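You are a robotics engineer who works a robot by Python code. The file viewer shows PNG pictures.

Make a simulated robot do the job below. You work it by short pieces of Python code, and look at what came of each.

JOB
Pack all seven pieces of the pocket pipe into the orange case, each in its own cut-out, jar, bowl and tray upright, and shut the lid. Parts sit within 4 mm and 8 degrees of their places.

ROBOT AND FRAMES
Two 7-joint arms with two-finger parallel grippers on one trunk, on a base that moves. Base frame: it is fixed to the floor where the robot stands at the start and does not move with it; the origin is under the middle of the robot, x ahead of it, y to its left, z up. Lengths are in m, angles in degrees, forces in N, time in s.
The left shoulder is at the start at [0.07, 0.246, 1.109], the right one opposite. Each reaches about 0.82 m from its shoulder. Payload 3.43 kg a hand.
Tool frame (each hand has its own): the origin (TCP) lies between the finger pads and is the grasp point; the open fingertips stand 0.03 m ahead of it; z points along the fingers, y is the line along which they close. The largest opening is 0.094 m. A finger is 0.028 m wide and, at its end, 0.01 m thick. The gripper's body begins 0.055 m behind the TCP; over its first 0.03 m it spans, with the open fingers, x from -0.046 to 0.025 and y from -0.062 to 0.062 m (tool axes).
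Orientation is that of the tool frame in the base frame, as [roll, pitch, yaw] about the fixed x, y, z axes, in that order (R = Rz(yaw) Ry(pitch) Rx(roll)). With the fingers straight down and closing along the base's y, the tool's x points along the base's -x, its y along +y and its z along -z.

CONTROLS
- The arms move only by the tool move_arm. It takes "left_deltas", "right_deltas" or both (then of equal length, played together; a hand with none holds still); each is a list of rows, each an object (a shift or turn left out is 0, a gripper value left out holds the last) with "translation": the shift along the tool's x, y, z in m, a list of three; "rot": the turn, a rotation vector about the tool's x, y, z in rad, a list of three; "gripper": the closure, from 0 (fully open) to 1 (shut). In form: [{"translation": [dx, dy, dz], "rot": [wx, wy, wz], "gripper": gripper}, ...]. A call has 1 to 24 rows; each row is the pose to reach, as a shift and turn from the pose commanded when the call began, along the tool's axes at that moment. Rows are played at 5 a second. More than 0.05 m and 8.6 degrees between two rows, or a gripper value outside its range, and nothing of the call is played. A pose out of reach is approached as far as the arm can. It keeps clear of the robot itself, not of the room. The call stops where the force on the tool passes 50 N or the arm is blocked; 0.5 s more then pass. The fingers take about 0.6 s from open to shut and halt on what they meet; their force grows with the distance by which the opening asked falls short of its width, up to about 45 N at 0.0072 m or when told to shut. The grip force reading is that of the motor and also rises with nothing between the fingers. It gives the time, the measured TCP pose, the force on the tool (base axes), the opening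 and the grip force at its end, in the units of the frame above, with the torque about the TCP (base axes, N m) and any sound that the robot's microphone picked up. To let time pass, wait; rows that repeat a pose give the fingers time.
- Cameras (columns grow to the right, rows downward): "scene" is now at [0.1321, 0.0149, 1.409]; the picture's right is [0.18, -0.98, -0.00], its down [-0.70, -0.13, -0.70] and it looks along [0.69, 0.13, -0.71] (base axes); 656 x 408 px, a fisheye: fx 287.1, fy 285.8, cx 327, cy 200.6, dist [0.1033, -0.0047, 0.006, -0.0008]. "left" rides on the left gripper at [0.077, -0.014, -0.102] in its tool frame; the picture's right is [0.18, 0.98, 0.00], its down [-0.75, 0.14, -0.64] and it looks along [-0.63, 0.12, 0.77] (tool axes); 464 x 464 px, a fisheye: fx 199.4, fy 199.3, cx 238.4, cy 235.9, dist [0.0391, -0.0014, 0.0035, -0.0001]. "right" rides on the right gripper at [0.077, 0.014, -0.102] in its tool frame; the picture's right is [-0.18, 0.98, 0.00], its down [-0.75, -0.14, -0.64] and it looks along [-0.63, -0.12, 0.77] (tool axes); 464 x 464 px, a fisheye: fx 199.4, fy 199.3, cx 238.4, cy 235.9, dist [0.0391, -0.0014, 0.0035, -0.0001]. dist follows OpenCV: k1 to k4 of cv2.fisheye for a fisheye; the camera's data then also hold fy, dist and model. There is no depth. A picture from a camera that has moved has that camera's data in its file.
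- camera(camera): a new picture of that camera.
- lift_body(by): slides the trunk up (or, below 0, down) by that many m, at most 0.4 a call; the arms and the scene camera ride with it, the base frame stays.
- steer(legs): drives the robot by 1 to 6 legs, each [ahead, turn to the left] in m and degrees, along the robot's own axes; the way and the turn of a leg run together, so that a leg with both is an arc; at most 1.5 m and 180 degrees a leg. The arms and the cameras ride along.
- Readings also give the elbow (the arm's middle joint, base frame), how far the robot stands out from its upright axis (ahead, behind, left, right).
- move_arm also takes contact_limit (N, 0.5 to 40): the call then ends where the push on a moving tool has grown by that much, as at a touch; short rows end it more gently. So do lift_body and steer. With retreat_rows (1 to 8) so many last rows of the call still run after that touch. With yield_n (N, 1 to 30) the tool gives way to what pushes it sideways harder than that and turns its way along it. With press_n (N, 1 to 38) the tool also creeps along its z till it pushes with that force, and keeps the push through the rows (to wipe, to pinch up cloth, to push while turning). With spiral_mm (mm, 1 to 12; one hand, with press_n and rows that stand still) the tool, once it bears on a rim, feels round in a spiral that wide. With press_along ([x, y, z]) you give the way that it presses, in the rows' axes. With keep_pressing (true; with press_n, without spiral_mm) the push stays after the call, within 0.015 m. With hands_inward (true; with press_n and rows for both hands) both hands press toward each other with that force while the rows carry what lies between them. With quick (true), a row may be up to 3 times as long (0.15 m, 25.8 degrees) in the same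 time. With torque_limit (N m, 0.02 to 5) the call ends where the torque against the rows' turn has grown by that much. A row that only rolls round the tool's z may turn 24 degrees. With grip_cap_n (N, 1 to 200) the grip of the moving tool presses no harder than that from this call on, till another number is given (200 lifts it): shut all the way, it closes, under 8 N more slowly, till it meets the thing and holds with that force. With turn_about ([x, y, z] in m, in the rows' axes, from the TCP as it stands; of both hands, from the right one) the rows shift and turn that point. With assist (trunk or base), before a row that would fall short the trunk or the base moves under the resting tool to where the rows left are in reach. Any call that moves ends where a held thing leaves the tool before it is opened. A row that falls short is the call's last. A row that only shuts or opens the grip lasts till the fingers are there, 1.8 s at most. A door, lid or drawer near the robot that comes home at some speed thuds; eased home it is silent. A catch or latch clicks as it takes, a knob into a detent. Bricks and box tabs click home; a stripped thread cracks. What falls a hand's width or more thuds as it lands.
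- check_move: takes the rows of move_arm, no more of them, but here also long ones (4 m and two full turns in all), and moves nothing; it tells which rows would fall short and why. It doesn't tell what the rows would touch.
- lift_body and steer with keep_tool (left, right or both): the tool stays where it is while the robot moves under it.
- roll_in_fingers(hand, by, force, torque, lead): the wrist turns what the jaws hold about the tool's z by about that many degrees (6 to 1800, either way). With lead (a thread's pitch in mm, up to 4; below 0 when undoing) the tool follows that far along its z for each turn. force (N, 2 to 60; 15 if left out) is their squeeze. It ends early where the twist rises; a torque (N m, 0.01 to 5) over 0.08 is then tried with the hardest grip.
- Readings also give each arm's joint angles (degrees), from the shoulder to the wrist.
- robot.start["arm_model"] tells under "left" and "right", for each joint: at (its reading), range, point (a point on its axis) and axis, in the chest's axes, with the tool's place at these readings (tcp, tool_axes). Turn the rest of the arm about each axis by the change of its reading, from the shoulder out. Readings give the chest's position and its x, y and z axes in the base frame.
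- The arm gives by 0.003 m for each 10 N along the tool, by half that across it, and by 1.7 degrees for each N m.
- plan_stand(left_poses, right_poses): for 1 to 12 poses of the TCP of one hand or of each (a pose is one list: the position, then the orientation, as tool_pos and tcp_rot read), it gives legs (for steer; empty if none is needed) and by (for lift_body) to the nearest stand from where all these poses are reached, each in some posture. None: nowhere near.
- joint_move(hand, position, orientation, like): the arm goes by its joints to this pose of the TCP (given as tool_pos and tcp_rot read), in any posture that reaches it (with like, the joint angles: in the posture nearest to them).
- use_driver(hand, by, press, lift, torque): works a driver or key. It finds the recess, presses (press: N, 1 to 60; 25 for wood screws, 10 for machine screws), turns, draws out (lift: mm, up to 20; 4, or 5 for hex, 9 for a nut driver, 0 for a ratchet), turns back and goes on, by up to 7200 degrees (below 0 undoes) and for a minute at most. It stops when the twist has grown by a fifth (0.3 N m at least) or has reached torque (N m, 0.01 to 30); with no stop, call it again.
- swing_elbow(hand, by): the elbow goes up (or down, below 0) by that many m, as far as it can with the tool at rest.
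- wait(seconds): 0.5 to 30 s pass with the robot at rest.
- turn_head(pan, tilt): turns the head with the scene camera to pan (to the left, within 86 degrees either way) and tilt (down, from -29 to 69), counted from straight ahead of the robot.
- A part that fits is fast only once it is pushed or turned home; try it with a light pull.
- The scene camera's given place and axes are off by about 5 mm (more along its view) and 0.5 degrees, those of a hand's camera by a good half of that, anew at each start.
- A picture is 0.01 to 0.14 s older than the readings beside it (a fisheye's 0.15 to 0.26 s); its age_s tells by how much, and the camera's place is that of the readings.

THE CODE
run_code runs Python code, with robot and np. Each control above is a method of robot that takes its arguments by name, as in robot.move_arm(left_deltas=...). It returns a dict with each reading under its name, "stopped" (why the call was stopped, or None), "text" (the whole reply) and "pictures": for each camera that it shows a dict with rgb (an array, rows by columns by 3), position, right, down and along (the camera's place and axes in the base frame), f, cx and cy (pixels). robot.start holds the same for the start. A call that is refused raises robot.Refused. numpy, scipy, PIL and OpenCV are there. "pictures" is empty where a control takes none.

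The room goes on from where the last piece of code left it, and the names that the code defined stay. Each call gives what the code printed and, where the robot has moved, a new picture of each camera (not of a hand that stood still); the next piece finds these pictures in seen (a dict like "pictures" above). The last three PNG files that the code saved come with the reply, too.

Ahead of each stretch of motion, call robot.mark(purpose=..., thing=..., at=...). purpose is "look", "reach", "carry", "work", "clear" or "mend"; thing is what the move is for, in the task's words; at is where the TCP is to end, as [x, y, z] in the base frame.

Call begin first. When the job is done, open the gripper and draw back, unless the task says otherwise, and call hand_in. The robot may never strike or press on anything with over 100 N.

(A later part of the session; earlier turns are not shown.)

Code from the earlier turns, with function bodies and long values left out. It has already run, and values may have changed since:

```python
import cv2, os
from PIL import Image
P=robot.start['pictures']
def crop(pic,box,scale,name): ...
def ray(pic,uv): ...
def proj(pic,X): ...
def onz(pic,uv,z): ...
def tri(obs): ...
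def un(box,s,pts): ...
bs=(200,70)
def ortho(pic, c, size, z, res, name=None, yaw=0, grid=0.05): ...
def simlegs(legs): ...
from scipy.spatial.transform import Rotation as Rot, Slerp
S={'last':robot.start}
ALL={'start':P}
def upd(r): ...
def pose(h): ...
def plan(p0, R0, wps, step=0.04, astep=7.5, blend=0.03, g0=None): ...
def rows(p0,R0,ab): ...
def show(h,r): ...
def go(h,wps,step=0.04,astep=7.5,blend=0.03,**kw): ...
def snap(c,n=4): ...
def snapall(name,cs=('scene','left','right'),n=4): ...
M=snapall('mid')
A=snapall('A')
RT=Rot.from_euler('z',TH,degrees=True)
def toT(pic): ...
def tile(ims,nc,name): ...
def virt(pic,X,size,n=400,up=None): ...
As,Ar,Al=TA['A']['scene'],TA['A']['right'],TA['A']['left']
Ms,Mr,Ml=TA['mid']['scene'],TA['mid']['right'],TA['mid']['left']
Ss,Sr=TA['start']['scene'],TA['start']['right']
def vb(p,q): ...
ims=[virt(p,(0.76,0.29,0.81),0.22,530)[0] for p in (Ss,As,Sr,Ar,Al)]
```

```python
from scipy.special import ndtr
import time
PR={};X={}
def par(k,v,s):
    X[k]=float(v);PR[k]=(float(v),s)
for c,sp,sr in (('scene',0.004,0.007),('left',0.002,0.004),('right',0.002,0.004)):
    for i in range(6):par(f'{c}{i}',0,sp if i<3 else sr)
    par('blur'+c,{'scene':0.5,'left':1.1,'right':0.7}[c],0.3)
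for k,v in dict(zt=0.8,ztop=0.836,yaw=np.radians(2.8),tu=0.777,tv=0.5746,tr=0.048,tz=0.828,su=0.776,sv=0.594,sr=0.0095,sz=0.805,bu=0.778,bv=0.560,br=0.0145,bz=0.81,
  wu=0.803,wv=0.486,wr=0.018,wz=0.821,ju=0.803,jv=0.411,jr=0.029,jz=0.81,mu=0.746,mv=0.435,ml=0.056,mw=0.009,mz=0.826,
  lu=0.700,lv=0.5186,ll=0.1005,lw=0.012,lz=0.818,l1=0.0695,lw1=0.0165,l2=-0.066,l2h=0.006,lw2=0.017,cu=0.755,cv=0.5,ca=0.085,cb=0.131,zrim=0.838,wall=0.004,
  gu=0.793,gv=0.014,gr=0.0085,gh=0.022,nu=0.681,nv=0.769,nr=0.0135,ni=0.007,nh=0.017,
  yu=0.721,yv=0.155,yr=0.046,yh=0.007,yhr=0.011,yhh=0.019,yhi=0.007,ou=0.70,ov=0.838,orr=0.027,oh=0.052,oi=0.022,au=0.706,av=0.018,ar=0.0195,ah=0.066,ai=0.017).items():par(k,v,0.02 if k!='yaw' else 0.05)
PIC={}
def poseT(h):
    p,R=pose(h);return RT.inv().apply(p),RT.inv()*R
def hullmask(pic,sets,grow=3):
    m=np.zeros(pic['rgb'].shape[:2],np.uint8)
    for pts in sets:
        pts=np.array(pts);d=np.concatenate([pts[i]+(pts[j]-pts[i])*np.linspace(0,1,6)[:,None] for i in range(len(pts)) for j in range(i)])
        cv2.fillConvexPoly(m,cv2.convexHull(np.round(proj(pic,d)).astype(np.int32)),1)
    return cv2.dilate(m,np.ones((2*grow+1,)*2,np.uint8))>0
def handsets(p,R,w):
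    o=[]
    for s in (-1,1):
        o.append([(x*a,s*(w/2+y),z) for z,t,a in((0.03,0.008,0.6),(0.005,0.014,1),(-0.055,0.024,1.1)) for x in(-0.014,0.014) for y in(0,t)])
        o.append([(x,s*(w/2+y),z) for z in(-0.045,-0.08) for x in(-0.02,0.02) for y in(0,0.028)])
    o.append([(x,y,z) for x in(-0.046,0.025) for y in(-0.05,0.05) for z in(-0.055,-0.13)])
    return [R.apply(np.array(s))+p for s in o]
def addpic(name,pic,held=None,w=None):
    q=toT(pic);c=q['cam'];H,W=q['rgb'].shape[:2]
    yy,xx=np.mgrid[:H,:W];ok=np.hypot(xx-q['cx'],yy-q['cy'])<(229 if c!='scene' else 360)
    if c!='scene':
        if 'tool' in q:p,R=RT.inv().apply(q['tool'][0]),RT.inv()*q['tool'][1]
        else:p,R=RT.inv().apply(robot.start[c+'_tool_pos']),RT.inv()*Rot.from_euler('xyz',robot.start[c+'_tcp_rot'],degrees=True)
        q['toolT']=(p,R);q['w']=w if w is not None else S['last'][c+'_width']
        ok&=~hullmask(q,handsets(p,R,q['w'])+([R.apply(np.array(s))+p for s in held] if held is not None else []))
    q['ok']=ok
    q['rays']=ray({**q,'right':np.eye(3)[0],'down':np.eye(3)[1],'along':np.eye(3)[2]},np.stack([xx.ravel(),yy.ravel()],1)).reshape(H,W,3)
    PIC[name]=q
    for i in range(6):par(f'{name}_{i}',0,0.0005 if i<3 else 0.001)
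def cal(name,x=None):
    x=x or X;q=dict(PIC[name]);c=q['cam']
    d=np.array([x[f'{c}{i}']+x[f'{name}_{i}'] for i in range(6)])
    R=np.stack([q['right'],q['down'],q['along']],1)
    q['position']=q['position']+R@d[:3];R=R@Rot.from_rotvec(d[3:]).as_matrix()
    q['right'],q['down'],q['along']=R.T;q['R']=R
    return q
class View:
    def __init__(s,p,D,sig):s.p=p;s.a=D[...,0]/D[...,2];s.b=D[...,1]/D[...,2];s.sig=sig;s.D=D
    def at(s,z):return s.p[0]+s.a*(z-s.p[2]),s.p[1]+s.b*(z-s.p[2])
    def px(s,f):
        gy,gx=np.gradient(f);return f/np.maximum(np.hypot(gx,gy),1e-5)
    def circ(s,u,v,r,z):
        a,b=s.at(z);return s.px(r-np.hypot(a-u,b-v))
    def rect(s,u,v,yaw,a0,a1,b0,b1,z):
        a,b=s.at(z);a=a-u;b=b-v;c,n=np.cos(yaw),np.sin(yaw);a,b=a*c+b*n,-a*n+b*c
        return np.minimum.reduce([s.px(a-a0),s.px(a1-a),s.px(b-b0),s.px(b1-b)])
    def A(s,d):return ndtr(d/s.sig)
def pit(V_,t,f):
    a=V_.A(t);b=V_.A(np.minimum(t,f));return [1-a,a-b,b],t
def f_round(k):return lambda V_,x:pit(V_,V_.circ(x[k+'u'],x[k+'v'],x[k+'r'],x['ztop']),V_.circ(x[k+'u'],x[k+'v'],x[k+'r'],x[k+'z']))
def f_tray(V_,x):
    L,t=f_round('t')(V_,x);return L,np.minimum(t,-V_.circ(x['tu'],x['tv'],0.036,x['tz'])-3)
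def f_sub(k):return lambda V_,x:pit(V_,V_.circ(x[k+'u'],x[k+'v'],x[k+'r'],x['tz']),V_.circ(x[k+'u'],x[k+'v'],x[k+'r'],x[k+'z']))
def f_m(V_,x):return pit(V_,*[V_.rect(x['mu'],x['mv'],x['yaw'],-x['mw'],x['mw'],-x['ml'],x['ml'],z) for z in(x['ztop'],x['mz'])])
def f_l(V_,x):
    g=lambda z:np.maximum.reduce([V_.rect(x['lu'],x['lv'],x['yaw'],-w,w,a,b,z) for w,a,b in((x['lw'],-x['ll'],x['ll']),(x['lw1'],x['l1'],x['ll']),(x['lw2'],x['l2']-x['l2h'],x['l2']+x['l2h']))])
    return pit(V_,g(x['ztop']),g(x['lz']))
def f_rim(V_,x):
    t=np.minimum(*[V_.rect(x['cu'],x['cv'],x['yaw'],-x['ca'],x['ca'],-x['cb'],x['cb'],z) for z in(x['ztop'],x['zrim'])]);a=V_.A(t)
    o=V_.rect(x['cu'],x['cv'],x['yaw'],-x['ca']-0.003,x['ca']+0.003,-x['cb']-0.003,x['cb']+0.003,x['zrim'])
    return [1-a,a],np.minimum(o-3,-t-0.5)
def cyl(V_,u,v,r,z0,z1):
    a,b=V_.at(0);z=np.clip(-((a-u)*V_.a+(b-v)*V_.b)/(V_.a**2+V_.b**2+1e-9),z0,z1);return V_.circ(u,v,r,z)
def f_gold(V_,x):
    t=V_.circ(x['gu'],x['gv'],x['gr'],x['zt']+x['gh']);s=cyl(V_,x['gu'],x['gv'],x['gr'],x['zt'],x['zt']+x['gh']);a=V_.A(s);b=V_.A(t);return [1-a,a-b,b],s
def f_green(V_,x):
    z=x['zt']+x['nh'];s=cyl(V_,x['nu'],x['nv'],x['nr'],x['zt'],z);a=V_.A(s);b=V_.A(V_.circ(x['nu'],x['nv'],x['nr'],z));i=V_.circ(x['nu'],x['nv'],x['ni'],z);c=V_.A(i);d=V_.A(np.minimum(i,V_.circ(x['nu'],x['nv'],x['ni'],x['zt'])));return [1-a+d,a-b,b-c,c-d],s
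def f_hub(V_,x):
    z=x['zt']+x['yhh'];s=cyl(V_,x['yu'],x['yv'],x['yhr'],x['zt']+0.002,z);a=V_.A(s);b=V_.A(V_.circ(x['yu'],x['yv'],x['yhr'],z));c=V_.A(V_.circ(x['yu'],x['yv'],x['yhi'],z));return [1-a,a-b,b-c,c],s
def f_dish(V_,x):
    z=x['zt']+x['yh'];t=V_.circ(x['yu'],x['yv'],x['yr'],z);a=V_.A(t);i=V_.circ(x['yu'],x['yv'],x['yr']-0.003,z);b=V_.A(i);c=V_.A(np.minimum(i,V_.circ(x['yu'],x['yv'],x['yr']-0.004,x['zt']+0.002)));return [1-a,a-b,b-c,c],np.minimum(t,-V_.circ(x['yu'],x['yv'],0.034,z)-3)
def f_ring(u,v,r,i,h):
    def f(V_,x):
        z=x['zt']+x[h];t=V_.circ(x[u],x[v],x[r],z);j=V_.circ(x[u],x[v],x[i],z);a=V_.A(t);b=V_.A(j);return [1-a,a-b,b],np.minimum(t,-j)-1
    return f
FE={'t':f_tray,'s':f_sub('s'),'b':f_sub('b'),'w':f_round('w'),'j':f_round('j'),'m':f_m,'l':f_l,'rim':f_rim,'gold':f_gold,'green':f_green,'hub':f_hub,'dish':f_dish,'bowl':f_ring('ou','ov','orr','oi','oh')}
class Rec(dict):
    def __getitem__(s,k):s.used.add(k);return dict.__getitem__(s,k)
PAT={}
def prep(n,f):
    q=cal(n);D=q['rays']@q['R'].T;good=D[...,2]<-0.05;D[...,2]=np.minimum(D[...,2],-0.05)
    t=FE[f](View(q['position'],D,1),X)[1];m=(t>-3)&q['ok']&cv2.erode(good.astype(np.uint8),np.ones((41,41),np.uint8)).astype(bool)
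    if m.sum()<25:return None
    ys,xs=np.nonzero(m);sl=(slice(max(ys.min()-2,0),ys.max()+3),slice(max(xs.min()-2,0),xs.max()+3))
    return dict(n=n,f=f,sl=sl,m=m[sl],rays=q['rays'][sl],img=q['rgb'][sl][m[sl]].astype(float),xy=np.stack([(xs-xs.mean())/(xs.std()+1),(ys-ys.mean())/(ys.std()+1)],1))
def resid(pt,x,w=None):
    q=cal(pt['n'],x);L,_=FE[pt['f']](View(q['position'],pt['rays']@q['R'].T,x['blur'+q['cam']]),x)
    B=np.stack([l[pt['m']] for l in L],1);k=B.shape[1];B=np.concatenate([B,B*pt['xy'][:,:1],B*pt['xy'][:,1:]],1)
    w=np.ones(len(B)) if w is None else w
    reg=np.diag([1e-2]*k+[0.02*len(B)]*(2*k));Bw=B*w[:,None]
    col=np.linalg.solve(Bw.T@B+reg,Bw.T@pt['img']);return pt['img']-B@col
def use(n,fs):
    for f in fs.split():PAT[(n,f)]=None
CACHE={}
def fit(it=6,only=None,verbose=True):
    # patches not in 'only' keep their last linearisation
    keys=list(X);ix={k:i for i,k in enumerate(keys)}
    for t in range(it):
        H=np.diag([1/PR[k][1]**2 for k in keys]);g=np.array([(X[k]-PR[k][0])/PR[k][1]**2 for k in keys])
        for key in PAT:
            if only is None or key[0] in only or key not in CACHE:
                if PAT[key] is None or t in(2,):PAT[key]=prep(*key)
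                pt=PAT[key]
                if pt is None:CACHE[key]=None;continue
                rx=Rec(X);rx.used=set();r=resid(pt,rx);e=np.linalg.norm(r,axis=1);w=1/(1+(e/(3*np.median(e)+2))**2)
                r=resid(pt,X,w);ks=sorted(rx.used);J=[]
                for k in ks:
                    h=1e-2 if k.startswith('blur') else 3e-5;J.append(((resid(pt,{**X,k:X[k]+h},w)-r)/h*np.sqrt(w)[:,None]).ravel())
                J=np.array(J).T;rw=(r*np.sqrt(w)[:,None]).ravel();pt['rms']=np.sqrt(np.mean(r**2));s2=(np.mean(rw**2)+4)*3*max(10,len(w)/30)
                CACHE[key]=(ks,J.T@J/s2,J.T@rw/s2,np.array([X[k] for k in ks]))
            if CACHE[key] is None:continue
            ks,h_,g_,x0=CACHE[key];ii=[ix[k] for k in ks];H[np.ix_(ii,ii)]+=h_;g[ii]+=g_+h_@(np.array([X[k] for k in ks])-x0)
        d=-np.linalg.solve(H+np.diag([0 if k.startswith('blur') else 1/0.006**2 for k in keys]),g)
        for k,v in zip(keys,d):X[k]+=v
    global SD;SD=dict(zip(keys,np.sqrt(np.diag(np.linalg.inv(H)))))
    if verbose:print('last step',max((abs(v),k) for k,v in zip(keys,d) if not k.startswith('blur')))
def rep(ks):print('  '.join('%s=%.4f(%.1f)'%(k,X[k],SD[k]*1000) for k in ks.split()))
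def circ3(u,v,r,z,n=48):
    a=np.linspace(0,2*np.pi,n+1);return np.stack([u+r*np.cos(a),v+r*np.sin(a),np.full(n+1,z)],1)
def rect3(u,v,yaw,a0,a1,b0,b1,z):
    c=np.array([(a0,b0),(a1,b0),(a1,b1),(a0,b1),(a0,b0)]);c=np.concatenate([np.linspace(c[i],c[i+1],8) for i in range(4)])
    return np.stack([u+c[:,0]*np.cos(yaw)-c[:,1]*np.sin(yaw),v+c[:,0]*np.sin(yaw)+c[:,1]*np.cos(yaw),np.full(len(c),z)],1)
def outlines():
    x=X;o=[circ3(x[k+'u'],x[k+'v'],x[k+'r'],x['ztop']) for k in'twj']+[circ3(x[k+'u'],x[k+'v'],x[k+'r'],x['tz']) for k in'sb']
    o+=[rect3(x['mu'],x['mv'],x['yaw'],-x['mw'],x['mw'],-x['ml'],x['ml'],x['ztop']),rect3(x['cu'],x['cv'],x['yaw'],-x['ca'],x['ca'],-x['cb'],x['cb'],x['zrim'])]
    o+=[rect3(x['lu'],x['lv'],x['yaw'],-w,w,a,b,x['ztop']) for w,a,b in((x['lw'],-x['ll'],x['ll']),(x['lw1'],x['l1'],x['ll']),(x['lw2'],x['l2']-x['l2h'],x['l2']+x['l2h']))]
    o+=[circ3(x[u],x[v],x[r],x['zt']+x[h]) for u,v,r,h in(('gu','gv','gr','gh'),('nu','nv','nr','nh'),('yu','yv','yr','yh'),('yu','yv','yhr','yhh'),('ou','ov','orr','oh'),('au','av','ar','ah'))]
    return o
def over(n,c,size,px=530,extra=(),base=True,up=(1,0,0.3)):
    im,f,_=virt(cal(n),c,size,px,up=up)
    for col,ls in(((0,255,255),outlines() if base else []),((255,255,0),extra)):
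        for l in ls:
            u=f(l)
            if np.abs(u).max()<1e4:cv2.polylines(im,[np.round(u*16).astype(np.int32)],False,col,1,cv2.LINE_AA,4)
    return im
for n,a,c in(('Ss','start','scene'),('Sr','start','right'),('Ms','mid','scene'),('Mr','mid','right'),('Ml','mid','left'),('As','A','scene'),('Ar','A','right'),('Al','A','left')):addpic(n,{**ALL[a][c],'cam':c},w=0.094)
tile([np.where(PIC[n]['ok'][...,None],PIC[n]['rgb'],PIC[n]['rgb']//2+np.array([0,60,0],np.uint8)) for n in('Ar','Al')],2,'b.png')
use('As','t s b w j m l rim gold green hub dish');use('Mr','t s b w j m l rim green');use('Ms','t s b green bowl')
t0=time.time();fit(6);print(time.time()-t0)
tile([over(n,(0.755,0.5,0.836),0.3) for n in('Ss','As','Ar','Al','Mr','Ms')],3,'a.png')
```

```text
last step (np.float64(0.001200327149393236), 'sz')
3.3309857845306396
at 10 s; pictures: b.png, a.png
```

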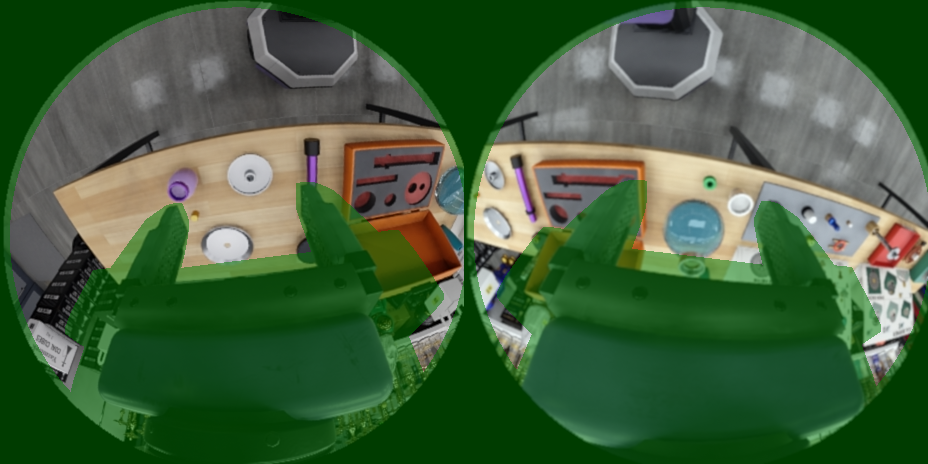

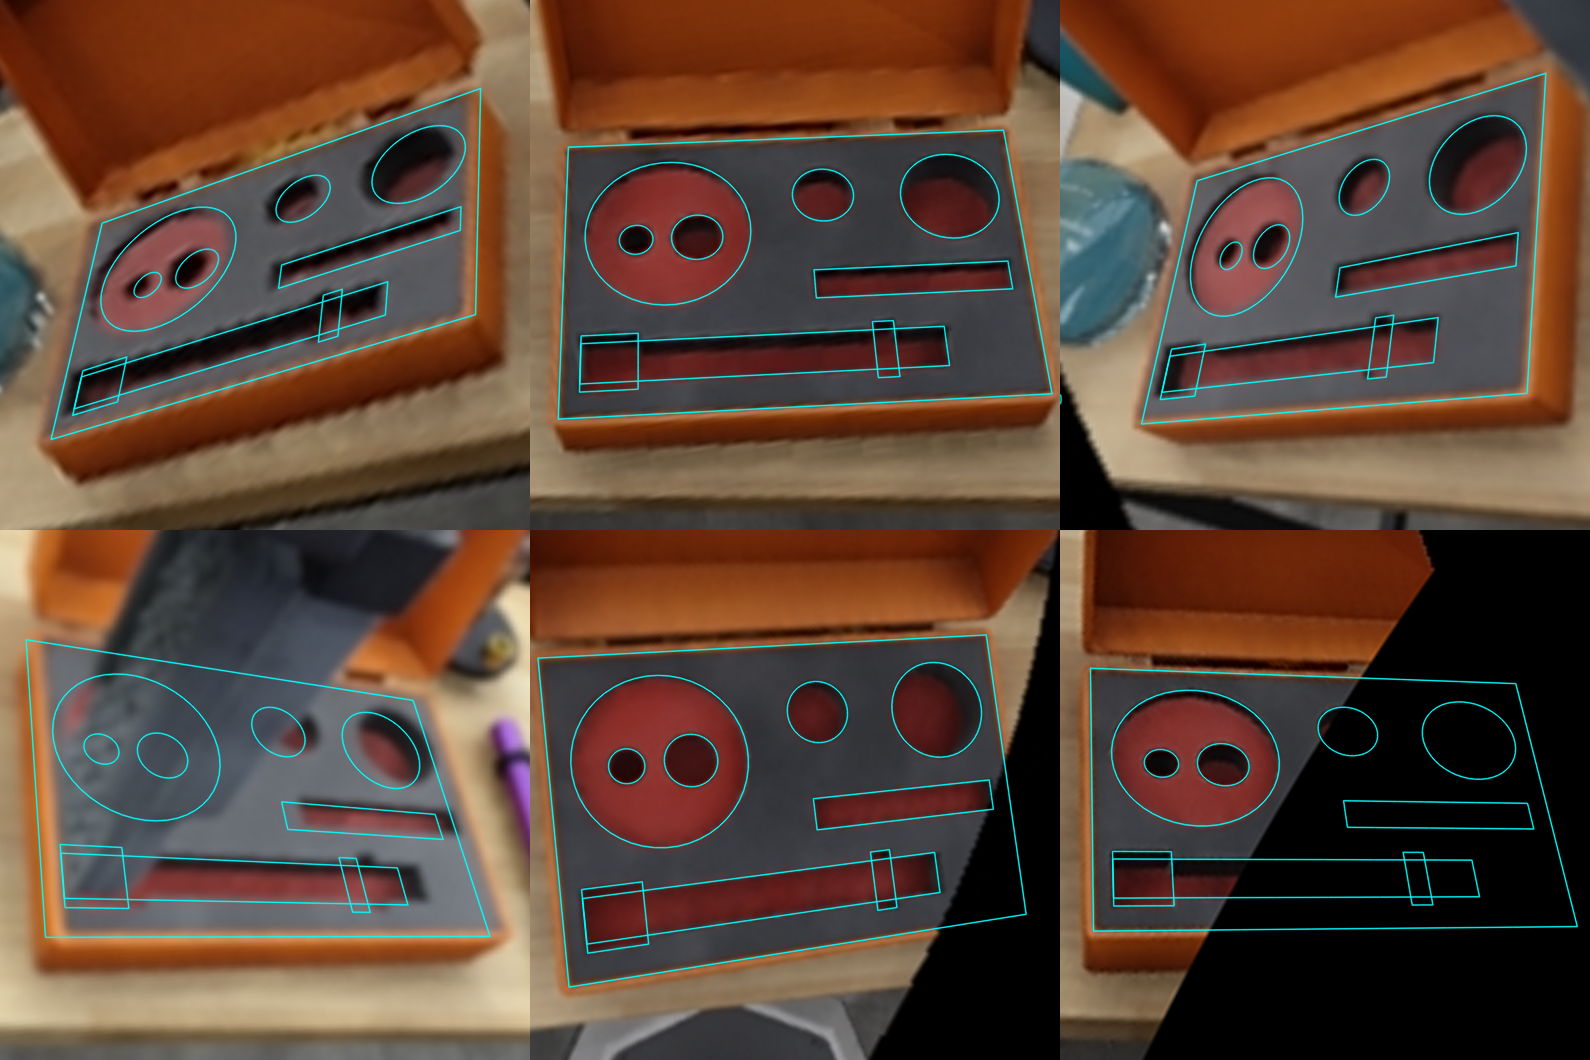

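```python
use('Ar','t s b w j m l rim gold hub dish');use('Ss','t s b w j m l rim green hub dish bowl');fit(8)
use('Al','w j m l rim green bowl hub dish');use('Sr','t j w rim hub dish');use('Ml','green bowl');fit(8);fit(6)
def repall():
    for c in('scene','left','right'):rep(' '.join(f'{c}{i}' for i in range(6))+' blur'+c)
    for s in('zt ztop zrim yaw cu cv ca cb','tu tv tr tz','su sv sr sz','bu bv br bz','wu wv wr wz','ju jv jr jz','mu mv ml mw mz','lu lv ll lw lz l1 lw1 l2 l2h lw2','gu gv gr gh','nu nv nr ni nh','yu yv yr yh yhr yhh yhi','ou ov orr oi oh'):rep(s)
repall()
for n in PIC:print(n,np.array([X[f'{n}_{i}'] for i in range(6)])*1000)
tile([over(n,(0.755,0.5,0.836),0.3) for n in('Ss','As','Ar','Al','Mr','Sr')],3,'a.png')
tile([over(n,(0.75,0.09,0.81),0.24,400) for n in('Ss','As','Ar','Sr')]+[over(n,(0.69,0.8,0.82),0.16,400) for n in('Ss','Ms','Al','Ml')],4,'b.png')
```

```text
last step (np.float64(0.00024993088833047064), 'scene3')
last step (np.float64(0.0002167584490822319), 'left3')
last step (np.float64(0.00011109885317850624), 'sz')
scene0=0.0032(0.9)  scene1=-0.0022(1.3)  scene2=0.0043(1.1)  scene3=-0.0034(1.3)  scene4=0.0018(1.3)  scene5=0.0031(1.2)  blurscene=0.5742(20.7)
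left0=0.0026(1.0)  left1=-0.0005(1.3)  left2=0.0039(1.2)  left3=0.0007(2.4)  left4=-0.0009(2.0)  left5=0.0051(1.4)  blurleft=0.9850(48.0)
right0=0.0014(0.8)  right1=-0.0018(1.1)  right2=-0.0059(1.2)  right3=-0.0016(1.8)  right4=-0.0031(1.2)  right5=-0.0058(1.1)  blurright=0.7369(24.3)
zt=0.8031(1.5)  ztop=0.8417(1.4)  zrim=0.8446(1.5)  yaw=0.0538(1.5)  cu=0.7520(0.8)  cv=0.4978(0.8)  ca=0.0854(0.2)  cb=0.1299(0.3)
tu=0.7741(0.9)  tv=0.5711(0.8)  tr=0.0472(0.2)  tz=0.8346(1.4)
su=0.7726(0.9)  sv=0.5899(0.8)  sr=0.0096(0.1)  sz=0.8156(2.6)
bu=0.7746(0.9)  bv=0.5549(0.8)  br=0.0147(0.1)  bz=0.8168(1.7)
wu=0.7991(0.9)  wv=0.4823(0.8)  wr=0.0176(0.1)  wz=0.8272(1.5)
ju=0.7990(0.9)  jv=0.4083(0.8)  jr=0.0284(0.1)  jz=0.8145(1.5)
mu=0.7436(0.8)  mv=0.4323(0.8)  ml=0.0554(0.3)  mw=0.0088(0.1)  mz=0.8313(1.5)
lu=0.6972(0.8)  lv=0.5150(0.8)  ll=0.1002(0.3)  lw=0.0117(0.2)  lz=0.8242(1.5)  l1=0.0693(0.9)  lw1=0.0164(0.3)  l2=-0.0649(0.6)  l2h=0.0058(0.5)  lw2=0.0162(0.4)
gu=0.7919(1.1)  gv=0.0125(1.1)  gr=0.0088(0.2)  gh=0.0205(0.6)
nu=0.6799(0.8)  nv=0.7676(0.8)  nr=0.0136(0.1)  ni=0.0063(0.1)  nh=0.0149(0.4)
yu=0.7169(0.9)  yv=0.1537(0.9)  yr=0.0459(0.2)  yh=0.0098(0.5)  yhr=0.0114(0.2)  yhh=0.0203(0.4)  yhi=0.0070(0.2)
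ou=0.6990(1.1)  ov=0.8354(1.0)  orr=0.0264(0.2)  oi=0.0211(0.3)  oh=0.0465(0.8)
Ss [ 0.1229  0.09   -0.1299 -0.0978  0.5489  0.0832]
Sr [-0.0883  0.3007  0.0336 -0.7048 -0.3336  1.0028]
Ms [ 0.0951 -0.1488  0.3762  0.6534 -0.6503 -0.5415]
Mr [-0.2129 -0.0417 -0.8858  0.4922 -0.2875  0.4863]
Ml [ 0.1267  0.1073  0.034  -0.1489  0.2604 -0.0907]
As [-0.1673  0.0239 -0.1787 -0.627   0.1382  0.5221]
Ar [ 0.3894 -0.3697  0.4864  0.1153  0.4283 -1.8514]
Al [ 0.0337 -0.1377  0.2097  0.1906 -0.3137  0.4117]
at 10 s; pictures: a.png, b.png
```

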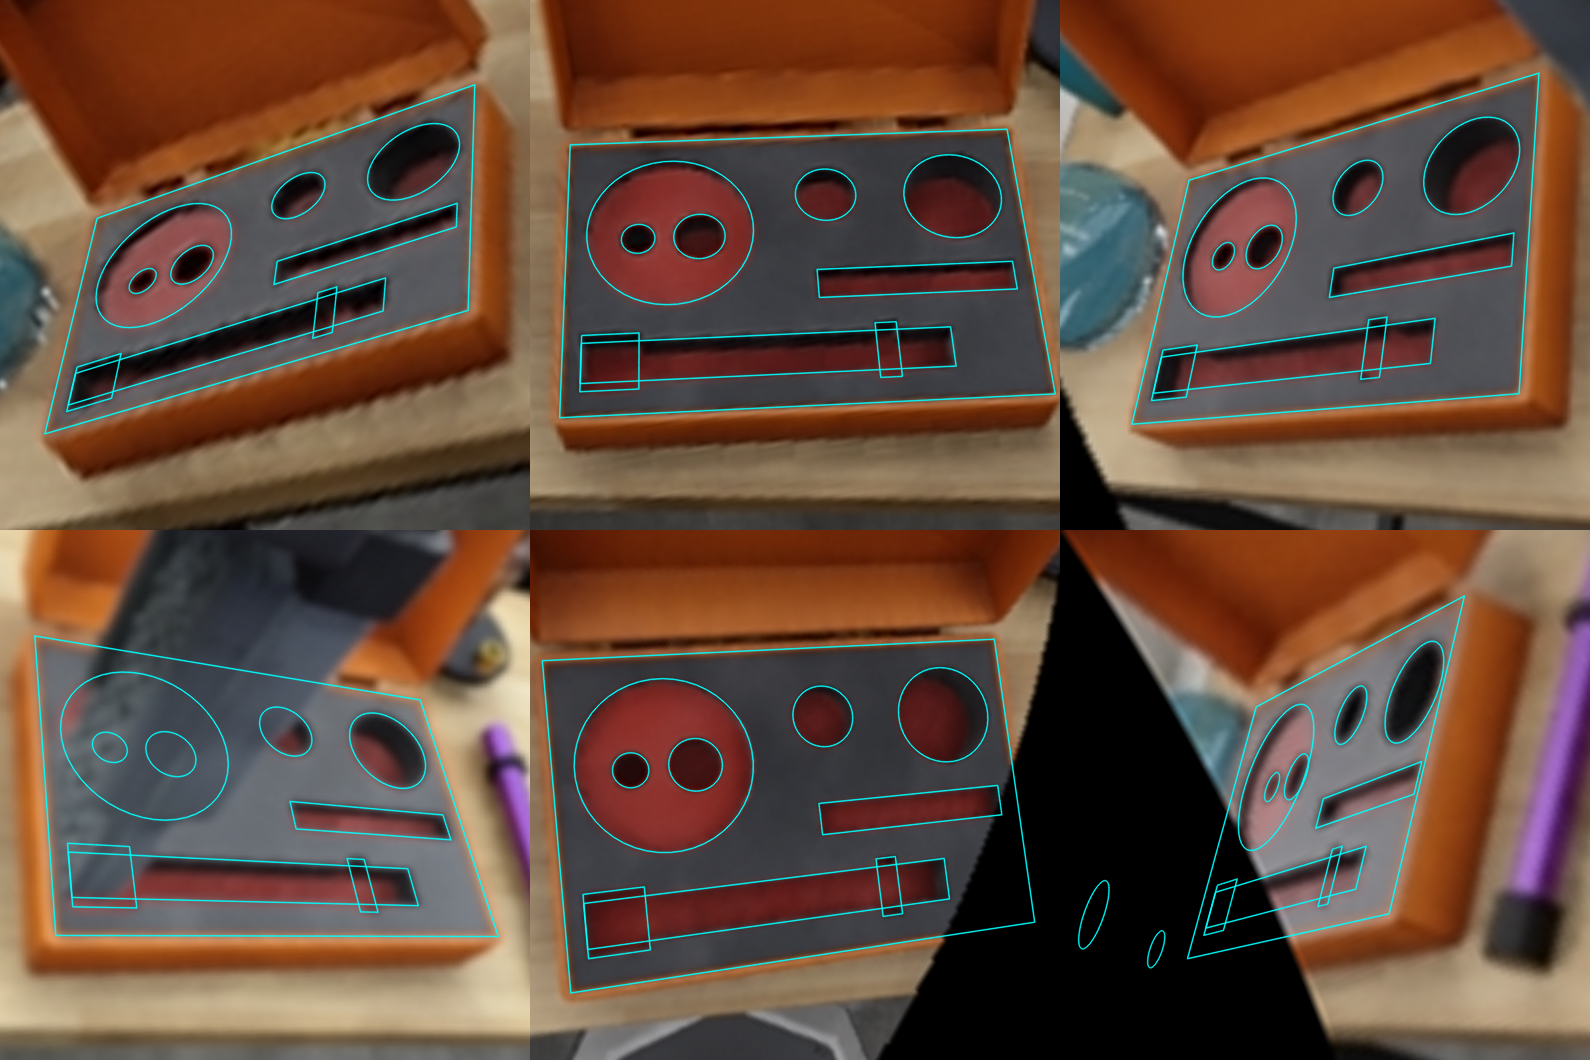

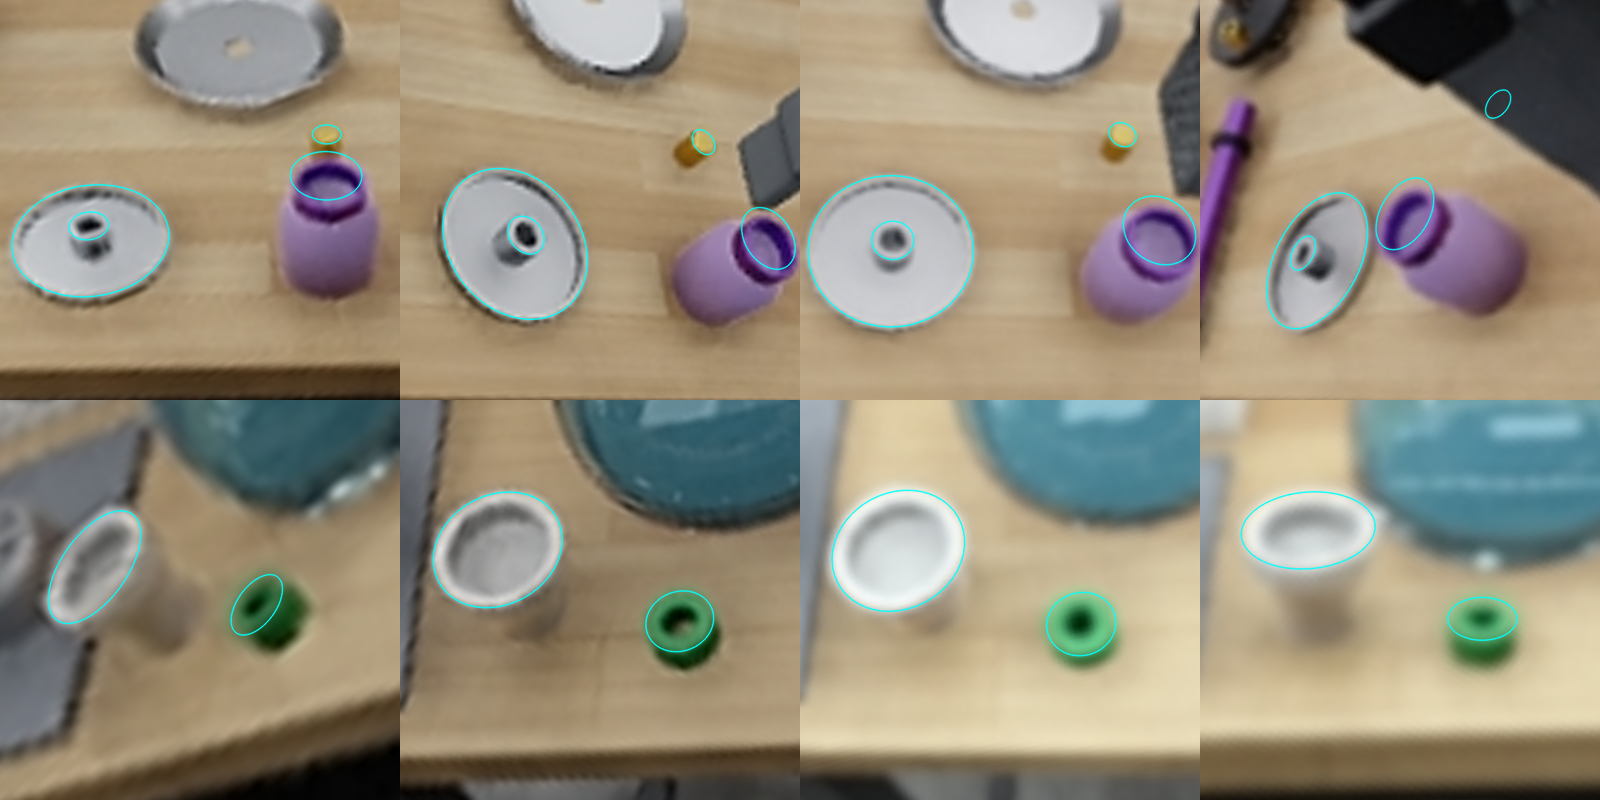

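```python
AM=robot.start['arm_model']
def fk(h,q,dz=0):
    m=AM[h];R=np.eye(3);t=np.zeros(3);pts=[];axs=[]
    for i in range(7):
        a=np.array(m['axis'][i]);a=a/np.linalg.norm(a);p=np.array(m['point'][i]);pts.append(R@p+t);axs.append(R@a)
        Ri=Rot.from_rotvec(a*np.radians(q[i]-m['at'][i])).as_matrix();t=t+R@(p-Ri@p);R=R@Ri
    C=RT.inv().as_matrix()@np.array(S['last']['chest axes']).T;c=RT.inv().apply(S['last']['chest position'])+[0,0,dz]
    return C@(R@m['tcp']+t)+c,Rot.from_matrix(C@R@np.array(m['tool_axes']).T),np.array(pts)@C.T+c,np.array(axs)@C.T
def ik(h,p,R,q0,dz=0,it=60):
    q=np.array(q0,float);lim=np.array(AM[h]['range'])
    for i in range(it):
        a,B,pts,ax=fk(h,q,dz);e=np.r_[np.array(p)-a,0.3*(R*B.inv()).as_rotvec()]
        if np.linalg.norm(e)<1e-4:break
        J=np.r_[np.cross(ax,a-pts).T,0.3*ax.T]
        for k in range(3):
            d=np.degrees(J.T@np.linalg.solve(J@J.T+1e-4*np.eye(6),e));bad=((q<=lim[:,0]+1.01)&(d<0))|((q>=lim[:,1]-1.01)&(d>0))
            if not bad.any():break
            J[:,bad]=0
        d*=min(1,12/max(np.abs(d).max(),1e-9));q=np.clip(q+d,lim[:,0]+1,lim[:,1]-1)
    return q,np.linalg.norm(e)
def Rd(psi=0,fwd=0,left=0):
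    # tool down, camera toward the robot at psi 0; fingers lean forward / to the left
    return Rot.from_euler('x',left,degrees=True)*Rot.from_euler('y',-fwd,degrees=True)*Rot.from_euler('z',psi,degrees=True)*Rot.from_euler('xyz',[180,0,180],degrees=True)
def simpath(h,wps,q=None,dz=0,pr=True):
    q=np.array(S['last'][h+'_joint angles']) if q is None else q
    p,R=fk(h,q,dz)[:2]
    for w in wps:
        em=0
        for a,B,_ in plan(p,R,[w]):q,e=ik(h,a,B,q,dz);em=max(em,e)
        p,R=a,B;pts=fk(h,q,dz)[2]
        if pr:print(np.round(p,3),np.round(q),'err %.3f'%em,'elbow',np.round(pts[3],2),'wrist',np.round(pts[5],2))
    return q
for h in('left','right'):print(fk(h,S['last'][h+'_joint angles'])[0],poseT(h)[0],(fk(h,S['last'][h+'_joint angles'])[1].inv()*poseT(h)[1]).magnitude())
print('gold');simpath('right',[((0.792,0.0125,0.84),Rd(0)),((0.77,0.59,0.86),Rd(0))])
simpath('right',[((0.792,0.0125,0.84),Rd(0)),((0.77,0.59,0.86),Rd(45)),((0.77,0.59,0.86),Rd(90)),((0.76,0.29,0.84),Rd(180)),((0.70,0.515,0.87),Rd(93))])
print('stem');simpath('right',[((0.76,0.29,0.84),Rd(0)),((0.70,0.515,0.87),Rd(-87))])
print('left');simpath('left',[((0.68,0.77,0.84),Rd(0)),((0.775,0.555,0.87),Rd(0)),((0.76,0.29,0.84),Rd(0)),((0.70,0.515,0.87),Rd(-87)),((0.88,0.53,0.84),Rd(-87))])
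def vt(obs,c,size,n,off=(0,0)):
    return tri([(cal(k),virt(PIC[k],c,size,n)[2]((q[0]+off[0],q[1]+off[1]))) for k,q in obs])
a=dict(c=(0.95,0.52,1.0),size=0.34,n=800,off=(0,150))
print('lid TL',vt([('Ss',(57,208)),('As',(81,323)),('Ar',(118,186)),('Sr',(208,188))],**a))
print('lid TR',vt([('Ss',(655,317)),('As',(772,294)),('Al',(778,185)),('Sr',(462,285))],**a))
print('lid TR back',vt([('Ss',(697,303)),('As',(746,250)),('Sr',(566,293))],**a))
print('tab L base',vt([('As',(351,283)),('Mr',(374,301)),('Ar',(321,222)),('Sr',(312,213))],**a))
print('tab R base',vt([('As',(498,278)),('Mr',(519,267)),('Ss',(425,255)),('Ar',(428,255))],**a))
print('tab L top',vt([('As',(351,252)),('Mr',(372,268)),('Ar',(324,194)),('Sr',(320,185))],**a))
print('lid BR',tri([(cal('As'),vb(As,(658,130))),(cal('Ss'),vb(Ss,(612,213))),(cal('Sr'),vb(Sr,(468,232))),(cal('Mr'),vb(Mr,(593,22)))]))
print('lid BR back',tri([(cal('Ss'),vb(Ss,(645,195))),(cal('Sr'),vb(Sr,(573,238)))]))
print('vase top',tri([(cal('As'),(249,221)),(cal('Ms'),un((410,220),6,(697,347))),(cal('Mr'),un((90,0),5,(900,1122))),(cal('Ss'),un(bs,5,(232,180)))]))
print('rod top',vt([('Ss',(316,92)),('As',(332,95)),('Sr',(300,80)),('Al',(332,40))],(0.95,0.33,0.86),0.25,530))
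a=dict(c=(0.76,0.29,0.81),size=0.22,n=530)
print('stem ring',vt([('Ss',(315,165)),('As',(195,152)),('Sr',(417,231)),('Al',(158,184))],**a))
print('stem diff',vt([('Ss',(188,402)),('As',(414,408)),('Sr',(68,293)),('Ar',(156,428)),('Al',(474,298))],**a))
```

```text
[0.5828 0.7307 1.1005] [0.5826 0.7325 1.1006] 0.0009021347692637966
[0.6375 0.1448 1.092 ] [0.6377 0.1454 1.0922] 0.0023642675101777384
gold
[0.792 0.012 0.84 ] [118.  75.  44.  89.  74.  84. 166.] err 0.000 elbow [ 0.47 -0.02  1.14] wrist [0.79 0.01 1.03]
[0.77 0.59 0.86] [ 46. -11. 131.  79. -37. 156. 171.] err 0.000 elbow [0.59 0.33 0.93] wrist [0.77 0.59 1.05]
[0.792 0.012 0.84 ] [118.  75.  44.  89.  74.  84. 166.] err 0.000 elbow [ 0.47 -0.02  1.14] wrist [0.79 0.01 1.03]
[0.77 0.59 0.86] [ 69.   2. 104.  79.  24. 122. 167.] err 0.000 elbow [0.65 0.28 1.01] wrist [0.77 0.59 1.05]
[0.77 0.59 0.86] [ 74.   3.  98.  79.  35. 115. 127.] err 0.000 elbow [0.66 0.27 1.03] wrist [0.77 0.59 1.05]
[0.76 0.29 0.84] [ 82.  58.  86. 114.  52.  98.  27.] err 0.000 elbow [0.56 0.03 1.08] wrist [0.76 0.29 1.03]
[0.7   0.515 0.87 ] [ 73.  20.  98. 108.  35. 119. 133.] err 0.000 elbow [0.65 0.18 1.03] wrist [0.7  0.52 1.06]
stem
[0.76 0.29 0.84] [ 33.  42. 143. 114.   1. 142. 171.] err 0.010 elbow [0.52 0.08 0.93] wrist [0.76 0.29 1.03]
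[0.7   0.515 0.87 ] [ -14.  -22.  146.  135. -115.  163.  171.] err 0.191 elbow [0.34 0.38 0.85] wrist [0.6  0.43 1.04]
left
[0.68 0.77 0.84] [117.  72.  46. 131. -71. -84.  81.] err 0.000 elbow [0.48 1.02 1.14] wrist [0.68 0.77 1.03]
[0.775 0.555 0.87 ] [108.  23.  62. 100. -53. -79.  93.] err 0.000 elbow [0.64 0.84 1.18] wrist [0.77 0.56 1.06]
[0.76 0.29 0.84] [ 84. -22.  81.  50. -61. -97. 103.] err 0.023 elbow [0.63 0.61 1.08] wrist [0.76 0.31 1.03]
[0.7   0.515 0.87 ] [  73.   25.   98.  111.  -64. -119.   37.] err 0.005 elbow [0.64 0.84 1.03] wrist [0.7  0.52 1.06]
[0.88 0.53 0.84] [  71.   10.  107.   66.  -75. -115.    3.] err 0.000 elbow [0.65 0.78 1.02] wrist [0.88 0.53 1.03]
lid TL (array([0.8957, 0.6446, 1.0108]), [0.004, 0.0053, 0.0069, 0.0096])
lid TR (array([0.8951, 0.3715, 1.0198]), [0.0015, 0.0013, 0.0017, 0.0025])
lid TR back (array([0.9386, 0.3731, 1.0092]), [0.0001, 0.001, 0.0011])
tab L base (array([0.9095, 0.5358, 1.0163]), [0.0011, 0.0014, 0.0019, 0.0007])
tab R base (array([0.91 , 0.478, 1.018]), [0.001, 0.0006, 0.0006, 0.001])
tab L top (array([0.913 , 0.5357, 1.0284]), [0.0007, 0.0005, 0.0013, 0.001])
lid BR (array([0.8525, 0.3693, 0.8495]), [0.0017, 0.0026, 0.0017, 0.0031])
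lid BR back (array([0.8942, 0.3702, 0.8375]), [0.0027, 0.0027])
vase top (array([0.7927, 0.753 , 0.947 ]), [0.0019, 0.0016, 0.0015, 0.0013])
rod top (array([0.9423, 0.2981, 0.9596]), [0.0014, 0.0011, 0.0004, 0.0012])
stem ring (array([0.8196, 0.2821, 0.8185]), [0.0009, 0.0002, 0.0012, 0.001])
stem diff (array([0.6693, 0.2829, 0.8176]), [0.0007, 0.0008, 0.0004, 0.0006, 0.0006])
at 10 s; pictures: none, as the robot has not moved
```

```python
def tipview(n,s,size=0.05,px=500):
    p,R=PIC[n]['toolT'];w=PIC[n]['w'];T=lambda a:R.apply(np.array(a,float))+p
    ex=[T([(-0.014,s*w/2,0),(-0.014,s*w/2,0.03),(0.014,s*w/2,0.03),(0.014,s*w/2,0),(0.014,s*w/2,-0.04)]),T([(0,s*w/2,0.02),(0,s*w/2,0.03),(0,s*(w/2+0.01),0.03)])]
    return over(n,T((0,s*w/2,0.02)),size,px,extra=ex,base=False,up=R.apply([1,0,0]))
ims=[tipview(n,s,px=400) for n in('Ar','Al') for s in(-1,1)]
for n in('Ar','Al'):
    p,R=PIC[n]['toolT'];w=0.094;T=lambda a:R.apply(np.array(a,float))+p
    for s in(-1,1):
        ex=[T([(-0.014,s*w/2,0),(-0.014,s*w/2,0.03),(0.014,s*w/2,0.03),(0.014,s*w/2,0),(0.014,s*w/2,-0.04)]),T([(0,s*w/2,0.02),(0,s*w/2,0.03),(0,s*(w/2+0.01),0.03)])]
        ims.append(over('As',T((0,s*w/2,0.0)),0.09,400,extra=ex,base=False,up=(0,0,1)))
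tile(ims,4,'a.png')
```

```text
at 10 s; pictures: a.png
```

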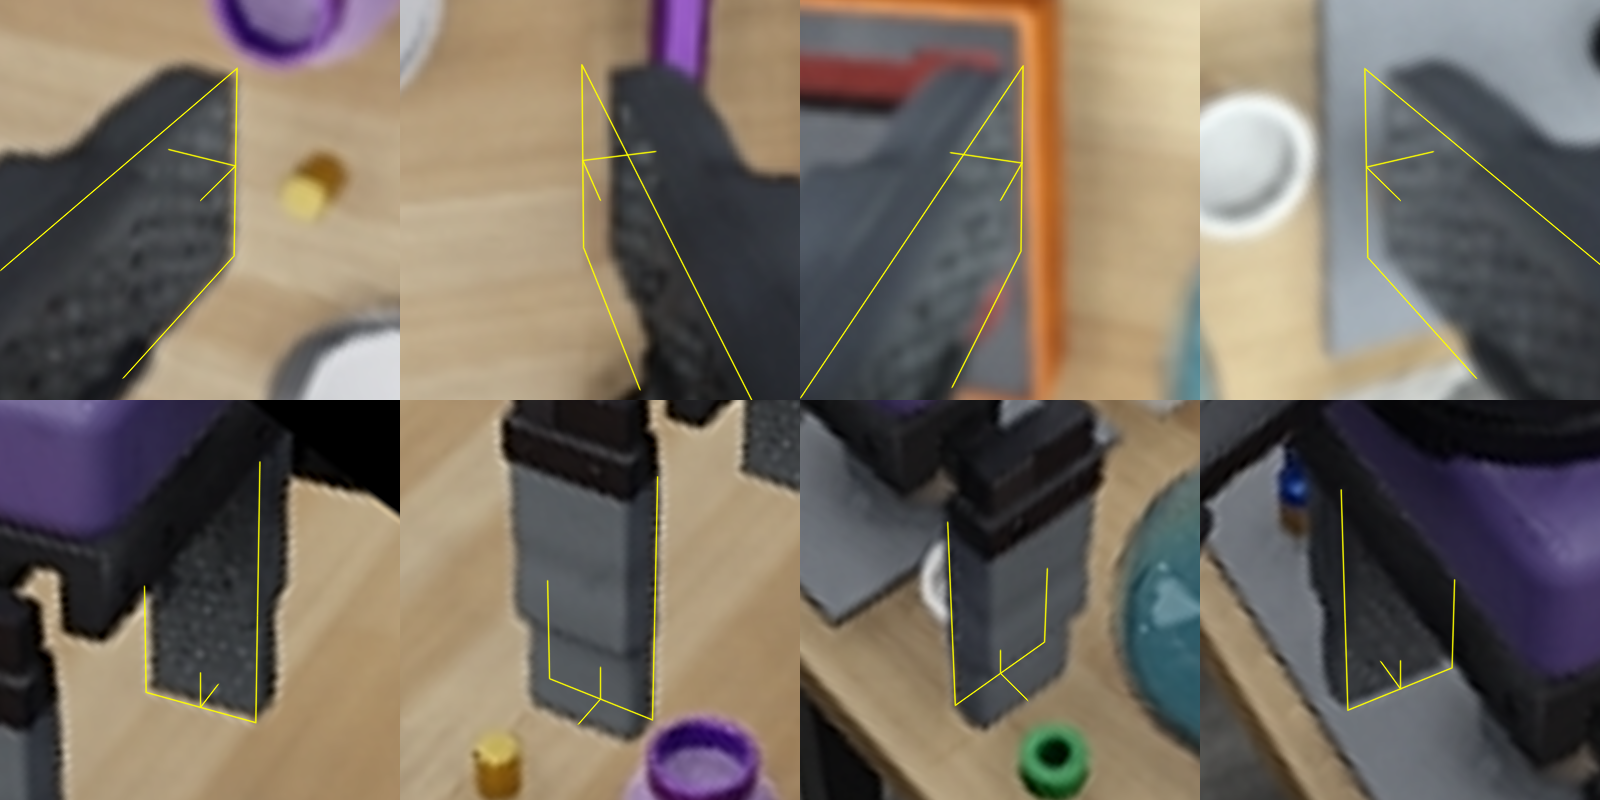

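```python
def nominal():
    o={}
    for c in('left','right'):
        L=[(q['toolT'][1].inv().apply(q['position']-q['toolT'][0]),q['toolT'][1].inv()*Rot.from_matrix(np.stack([q['right'],q['down'],q['along']],1))) for q in PIC.values() if q['cam']==c]
        print(c,np.array([l[0] for l in L]));o[c]=(np.mean([l[0] for l in L],0),Rot.concatenate([l[1] for l in L]).mean().as_matrix())
    return o
NOM=nominal();print(NOM)
NOM={'left':(np.array([0.077,-0.0143,-0.102]),NOM['left'][1]),'right':(np.array([0.077,0.0143,-0.102]),NOM['right'][1])}
def calT(name,x=None):
    x=x or X;q=dict(PIC[name]);c=q['cam'];d=np.array([x[f'{c}{i}'] for i in range(6)]);p,R=NOM[c]
    q['position']=p+R@d[:3];R=R@Rot.from_rotvec(d[3:]).as_matrix();q['right'],q['down'],q['along']=R.T;q['R']=R;return q
def prep(n,f):
    tool=f.startswith('T');q=calT(n) if tool else cal(n);D=q['rays']@q['R'].T;s=1 if tool else -1
    good=s*D[...,2]>0.05;D[...,2]=s*np.maximum(s*D[...,2],0.05);V_=View(q['position'],D,1);V_.q=q
    t=FE[f](V_,X)[1];m=(t>-3)&cv2.erode(good.astype(np.uint8),np.ones((41,41),np.uint8)).astype(bool)
    if not tool:m&=q['ok']
    elif not f.startswith('Tf'):m&=~hullmask(q,handsets(np.zeros(3),Rot.identity(),q['w']+0.002),2)
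    if m.sum()<25:return None
    ys,xs=np.nonzero(m);sl=(slice(max(ys.min()-2,0),ys.max()+3),slice(max(xs.min()-2,0),xs.max()+3))
    return dict(n=n,f=f,sl=sl,m=m[sl],rays=q['rays'][sl],img=q['rgb'][sl][m[sl]].astype(float),xy=np.stack([(xs-xs.mean())/(xs.std()+1),(ys-ys.mean())/(ys.std()+1)],1))
def resid(pt,x,w=None):
    q=(calT if pt['f'].startswith('T') else cal)(pt['n'],x);V_=View(q['position'],pt['rays']@q['R'].T,x['blur'+q['cam']]);V_.q=q
    L,_=FE[pt['f']](V_,x)
    B=np.stack([l[pt['m']] for l in L],1);k=B.shape[1];B=np.concatenate([B,B*pt['xy'][:,:1],B*pt['xy'][:,1:]],1)
    w=np.ones(len(B)) if w is None else w
    reg=np.diag([1e-2]*k+[0.02*len(B)]*(2*k));Bw=B*w[:,None]
    col=np.linalg.solve(Bw.T@B+reg,Bw.T@pt['img']);return pt['img']-B@col
def handsets(p,R,w):
    o=[]
    for s in (-1,1):
        o.append([(x,s*(w/2+y),z) for z,t in((0.03,0.011),(0.005,0.016),(-0.055,0.022)) for x in(-0.014,0.014) for y in(0,t)])
        o.append([(x,s*(w/2+y),z) for z in(-0.04,-0.08) for x in(-0.017,0.017) for y in(0,0.024)])
    o.append([(x,y,z) for x in(-0.046,0.024) for y in(-0.05,0.05) for z in(-0.055,-0.13)])
    return [R.apply(np.array(s))+p for s in o]
par('pad',0.0005,0.001);par('fx',0.0138,0.0004)
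def f_fing(s):
    def f(V_,x):
        y0=V_.q['w']/2+x['pad'];a,b=V_.at(0.03)
        d1=V_.px(s*b-y0);d2=V_.px(x['fx']-a)
        n=np.cross(np.array([-x['fx'],s*y0,0])-V_.p,[0,0,1.]);n*=np.sign(n@(np.array([0,s*y0,0])-V_.p));d3=V_.px(V_.D@n)
        d=np.minimum(np.minimum(d1,d2),d3);A_=V_.A(d)
        roi=(np.abs(d)<3)&(((np.abs(a)<0.009)&(s*b<y0+0.005))|((s*b>y0+0.002)&(s*b<y0+0.008)&(a>0.005))|((a<-0.018)&(a>-0.03)))
        return [1-A_,A_],np.where(roi,0,-9)
    return f
FE['Tf1']=f_fing(1);FE['Tf2']=f_fing(-1)
for n in('Ar','Al','Ml','Mr'):use(n,'Tf1 Tf2')
# jar: neck ring and body ; stem: capsule silhouettes
for k,v in dict(au=0.701,av=0.0155,ah=0.063,abr=0.0265,ab0=0.012,ab1=0.04,eu=0.75,ev=0.2825,eyaw=-0.005,ez=0.015,er=0.0102,ed0=-0.095,ed1=-0.067,edr=0.015,e2=0.07,e2h=0.004,e2r=0.015,e3=0.101).items():par(k,v,0.02)
def f_jar(V_,x):
    z=x['zt']+x['ah'];u,v=x['au'],x['av'];t=V_.circ(u,v,x['ar'],z);n=cyl(V_,u,v,x['ar'],z-0.009,z);j=V_.circ(u,v,x['ai'],z);k=np.minimum(j,V_.circ(u,v,x['ai'],z-0.009))
    b=np.maximum(cyl(V_,u,v,x['abr'],x['zt']+x['ab0'],x['zt']+x['ab1']),n);A_=[V_.A(d) for d in(b,n,t,j,k)]
    return [1-A_[0]]+[A_[i]-A_[i+1] for i in range(4)]+[A_[4]],b
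def rod(V_,c,ax,segs):
    # signed px distances to lying cylinders: segs (s0,s1,r)
    ax=np.array(ax)/np.linalg.norm(ax);o=V_.p-np.array(c);D=V_.D;os=o@ax;Ds=D@ax;op=o-os*ax;Dp=D-Ds[...,None]*ax;dd=(Dp**2).sum(-1);t=-(Dp@op)/dd
    dist=np.linalg.norm(op+t[...,None]*Dp,axis=-1);s=os+t*Ds;out=[]
    for s0,s1,r in segs:
        h=np.sqrt(np.maximum(r*r-dist**2,0)/dd)*np.abs(Ds);gy,gx=np.gradient(s);g=np.maximum(np.hypot(gx,gy),1e-5)
        out.append(np.minimum.reduce([V_.px(r-dist),(s+h-s0)/g,(s1-s+h)/g]))
    return out
def stem_layers(V_,x,c,ax):
    t,d,r=rod(V_,c,ax,[(x['ed1'],x['e3'],x['er']),(x['ed0'],x['ed1'],x['edr']),(x['e2']-x['e2h'],x['e2']+x['e2h'],x['e2r'])])
    k=np.maximum(d,r);al=np.maximum(t,k);a=V_.A(al);b=V_.A(k);return [1-a,a-b,b],np.where(al<3,al,-9)
def f_stem(V_,x):return stem_layers(V_,x,(x['eu'],x['ev'],x['zt']+x['ez']),(np.cos(x['eyaw']),np.sin(x['eyaw']),0))
PR['e2']=(0.065,1e-5);X['e2']=0.065;X['eu']=0.7548;X['ed0']=-0.099;X['ed1']=-0.071;X['e3']=0.098
FE['jar']=f_jar;FE['stem']=f_stem
for n in('Ss','Sr','As','Ar'):use(n,'jar stem')
use('Al','stem')
for k in PAT:PAT[k]=None
fit(8);repall();rep('pad fx au av ah ar ai abr ab0 ab1');rep('eu ev eyaw ez er ed0 ed1 edr e2h e2r e3')
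tile([tipview(n,s,px=400) for n in('Ar','Al') for s in(-1,1)]+[over(n,(0.70,0.015,0.84),0.1,400) for n in('Ss','As','Ar','Sr')],4,'a.png')
```

```text
left [[ 0.0759 -0.0139 -0.1019]
 [ 0.0759 -0.015  -0.1015]]
right [[ 0.077   0.0148 -0.1024]
 [ 0.0774  0.0147 -0.102 ]
 [ 0.0778  0.0145 -0.1016]]
{'left': (array([ 0.0759, -0.0145, -0.1017]), array([[ 0.1848, -0.7533, -0.6312],
       [ 0.9828,  0.1423,  0.118 ],
       [ 0.0009, -0.6421,  0.7666]])), 'right': (array([ 0.0774,  0.0147, -0.102 ]), array([[-0.1847, -0.754 , -0.6303],
       [ 0.9828, -0.1424, -0.1177],
       [-0.001 , -0.6412,  0.7674]]))}
last step (np.float64(0.00015668334377298893), 'left4')
scene0=0.0037(0.8)  scene1=-0.0013(1.0)  scene2=0.0049(0.9)  scene3=-0.0034(1.3)  scene4=0.0026(1.2)  scene5=0.0043(1.0)  blurscene=0.5770(20.1)
left0=0.0019(0.3)  left1=-0.0003(0.4)  left2=0.0045(0.9)  left3=0.0017(2.0)  left4=-0.0012(1.5)  left5=0.0069(1.1)  blurleft=0.9962(46.9)
right0=0.0001(0.2)  right1=-0.0034(0.3)  right2=-0.0050(1.0)  right3=-0.0017(1.6)  right4=-0.0032(1.0)  right5=-0.0042(0.9)  blurright=0.7376(22.5)
zt=0.8017(1.1)  ztop=0.8403(1.0)  zrim=0.8431(1.1)  yaw=0.0523(1.2)  cu=0.7522(0.6)  cv=0.4968(0.4)  ca=0.0854(0.2)  cb=0.1300(0.2)
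tu=0.7745(0.6)  tv=0.5702(0.5)  tr=0.0472(0.1)  tz=0.8333(1.0)
su=0.7730(0.6)  sv=0.5890(0.4)  sr=0.0096(0.1)  sz=0.8143(2.4)
bu=0.7748(0.6)  bv=0.5540(0.4)  br=0.0147(0.1)  bz=0.8155(1.4)
wu=0.7992(0.6)  wv=0.4813(0.5)  wr=0.0176(0.1)  wz=0.8258(1.1)
ju=0.7990(0.7)  jv=0.4072(0.5)  jr=0.0285(0.1)  jz=0.8131(1.1)
mu=0.7437(0.6)  mv=0.4313(0.5)  ml=0.0554(0.3)  mw=0.0088(0.1)  mz=0.8299(1.1)
lu=0.6974(0.6)  lv=0.5141(0.5)  ll=0.1003(0.3)  lw=0.0117(0.2)  lz=0.8228(1.1)  l1=0.0695(0.9)  lw1=0.0164(0.3)  l2=-0.0649(0.6)  l2h=0.0058(0.5)  lw2=0.0162(0.4)
gu=0.7913(0.9)  gv=0.0115(0.7)  gr=0.0088(0.2)  gh=0.0205(0.6)
nu=0.6805(0.6)  nv=0.7670(0.6)  nr=0.0136(0.1)  ni=0.0063(0.1)  nh=0.0149(0.4)
yu=0.7166(0.6)  yv=0.1527(0.4)  yr=0.0459(0.2)  yh=0.0097(0.5)  yhr=0.0114(0.2)  yhh=0.0203(0.4)  yhi=0.0070(0.2)
ou=0.6998(0.8)  ov=0.8348(0.7)  orr=0.0264(0.2)  oi=0.0211(0.3)  oh=0.0465(0.8)
pad=0.0013(0.3)  fx=0.0138(0.1)  au=0.7007(0.7)  av=0.0151(0.5)  ah=0.0628(0.6)  ar=0.0197(0.2)  ai=0.0160(0.3)  abr=0.0267(0.5)  ab0=-0.0005(1.2)  ab1=0.0421(2.0)
eu=0.7545(1.2)  ev=0.2818(0.5)  eyaw=-0.0019(3.7)  ez=0.0140(0.6)  er=0.0113(0.3)  ed0=-0.0995(1.1)  ed1=-0.0714(1.2)  edr=0.0154(0.2)  e2h=0.0036(1.3)  e2r=0.0160(0.8)  e3=0.0969(2.3)
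at 10 s; pictures: a.png
```

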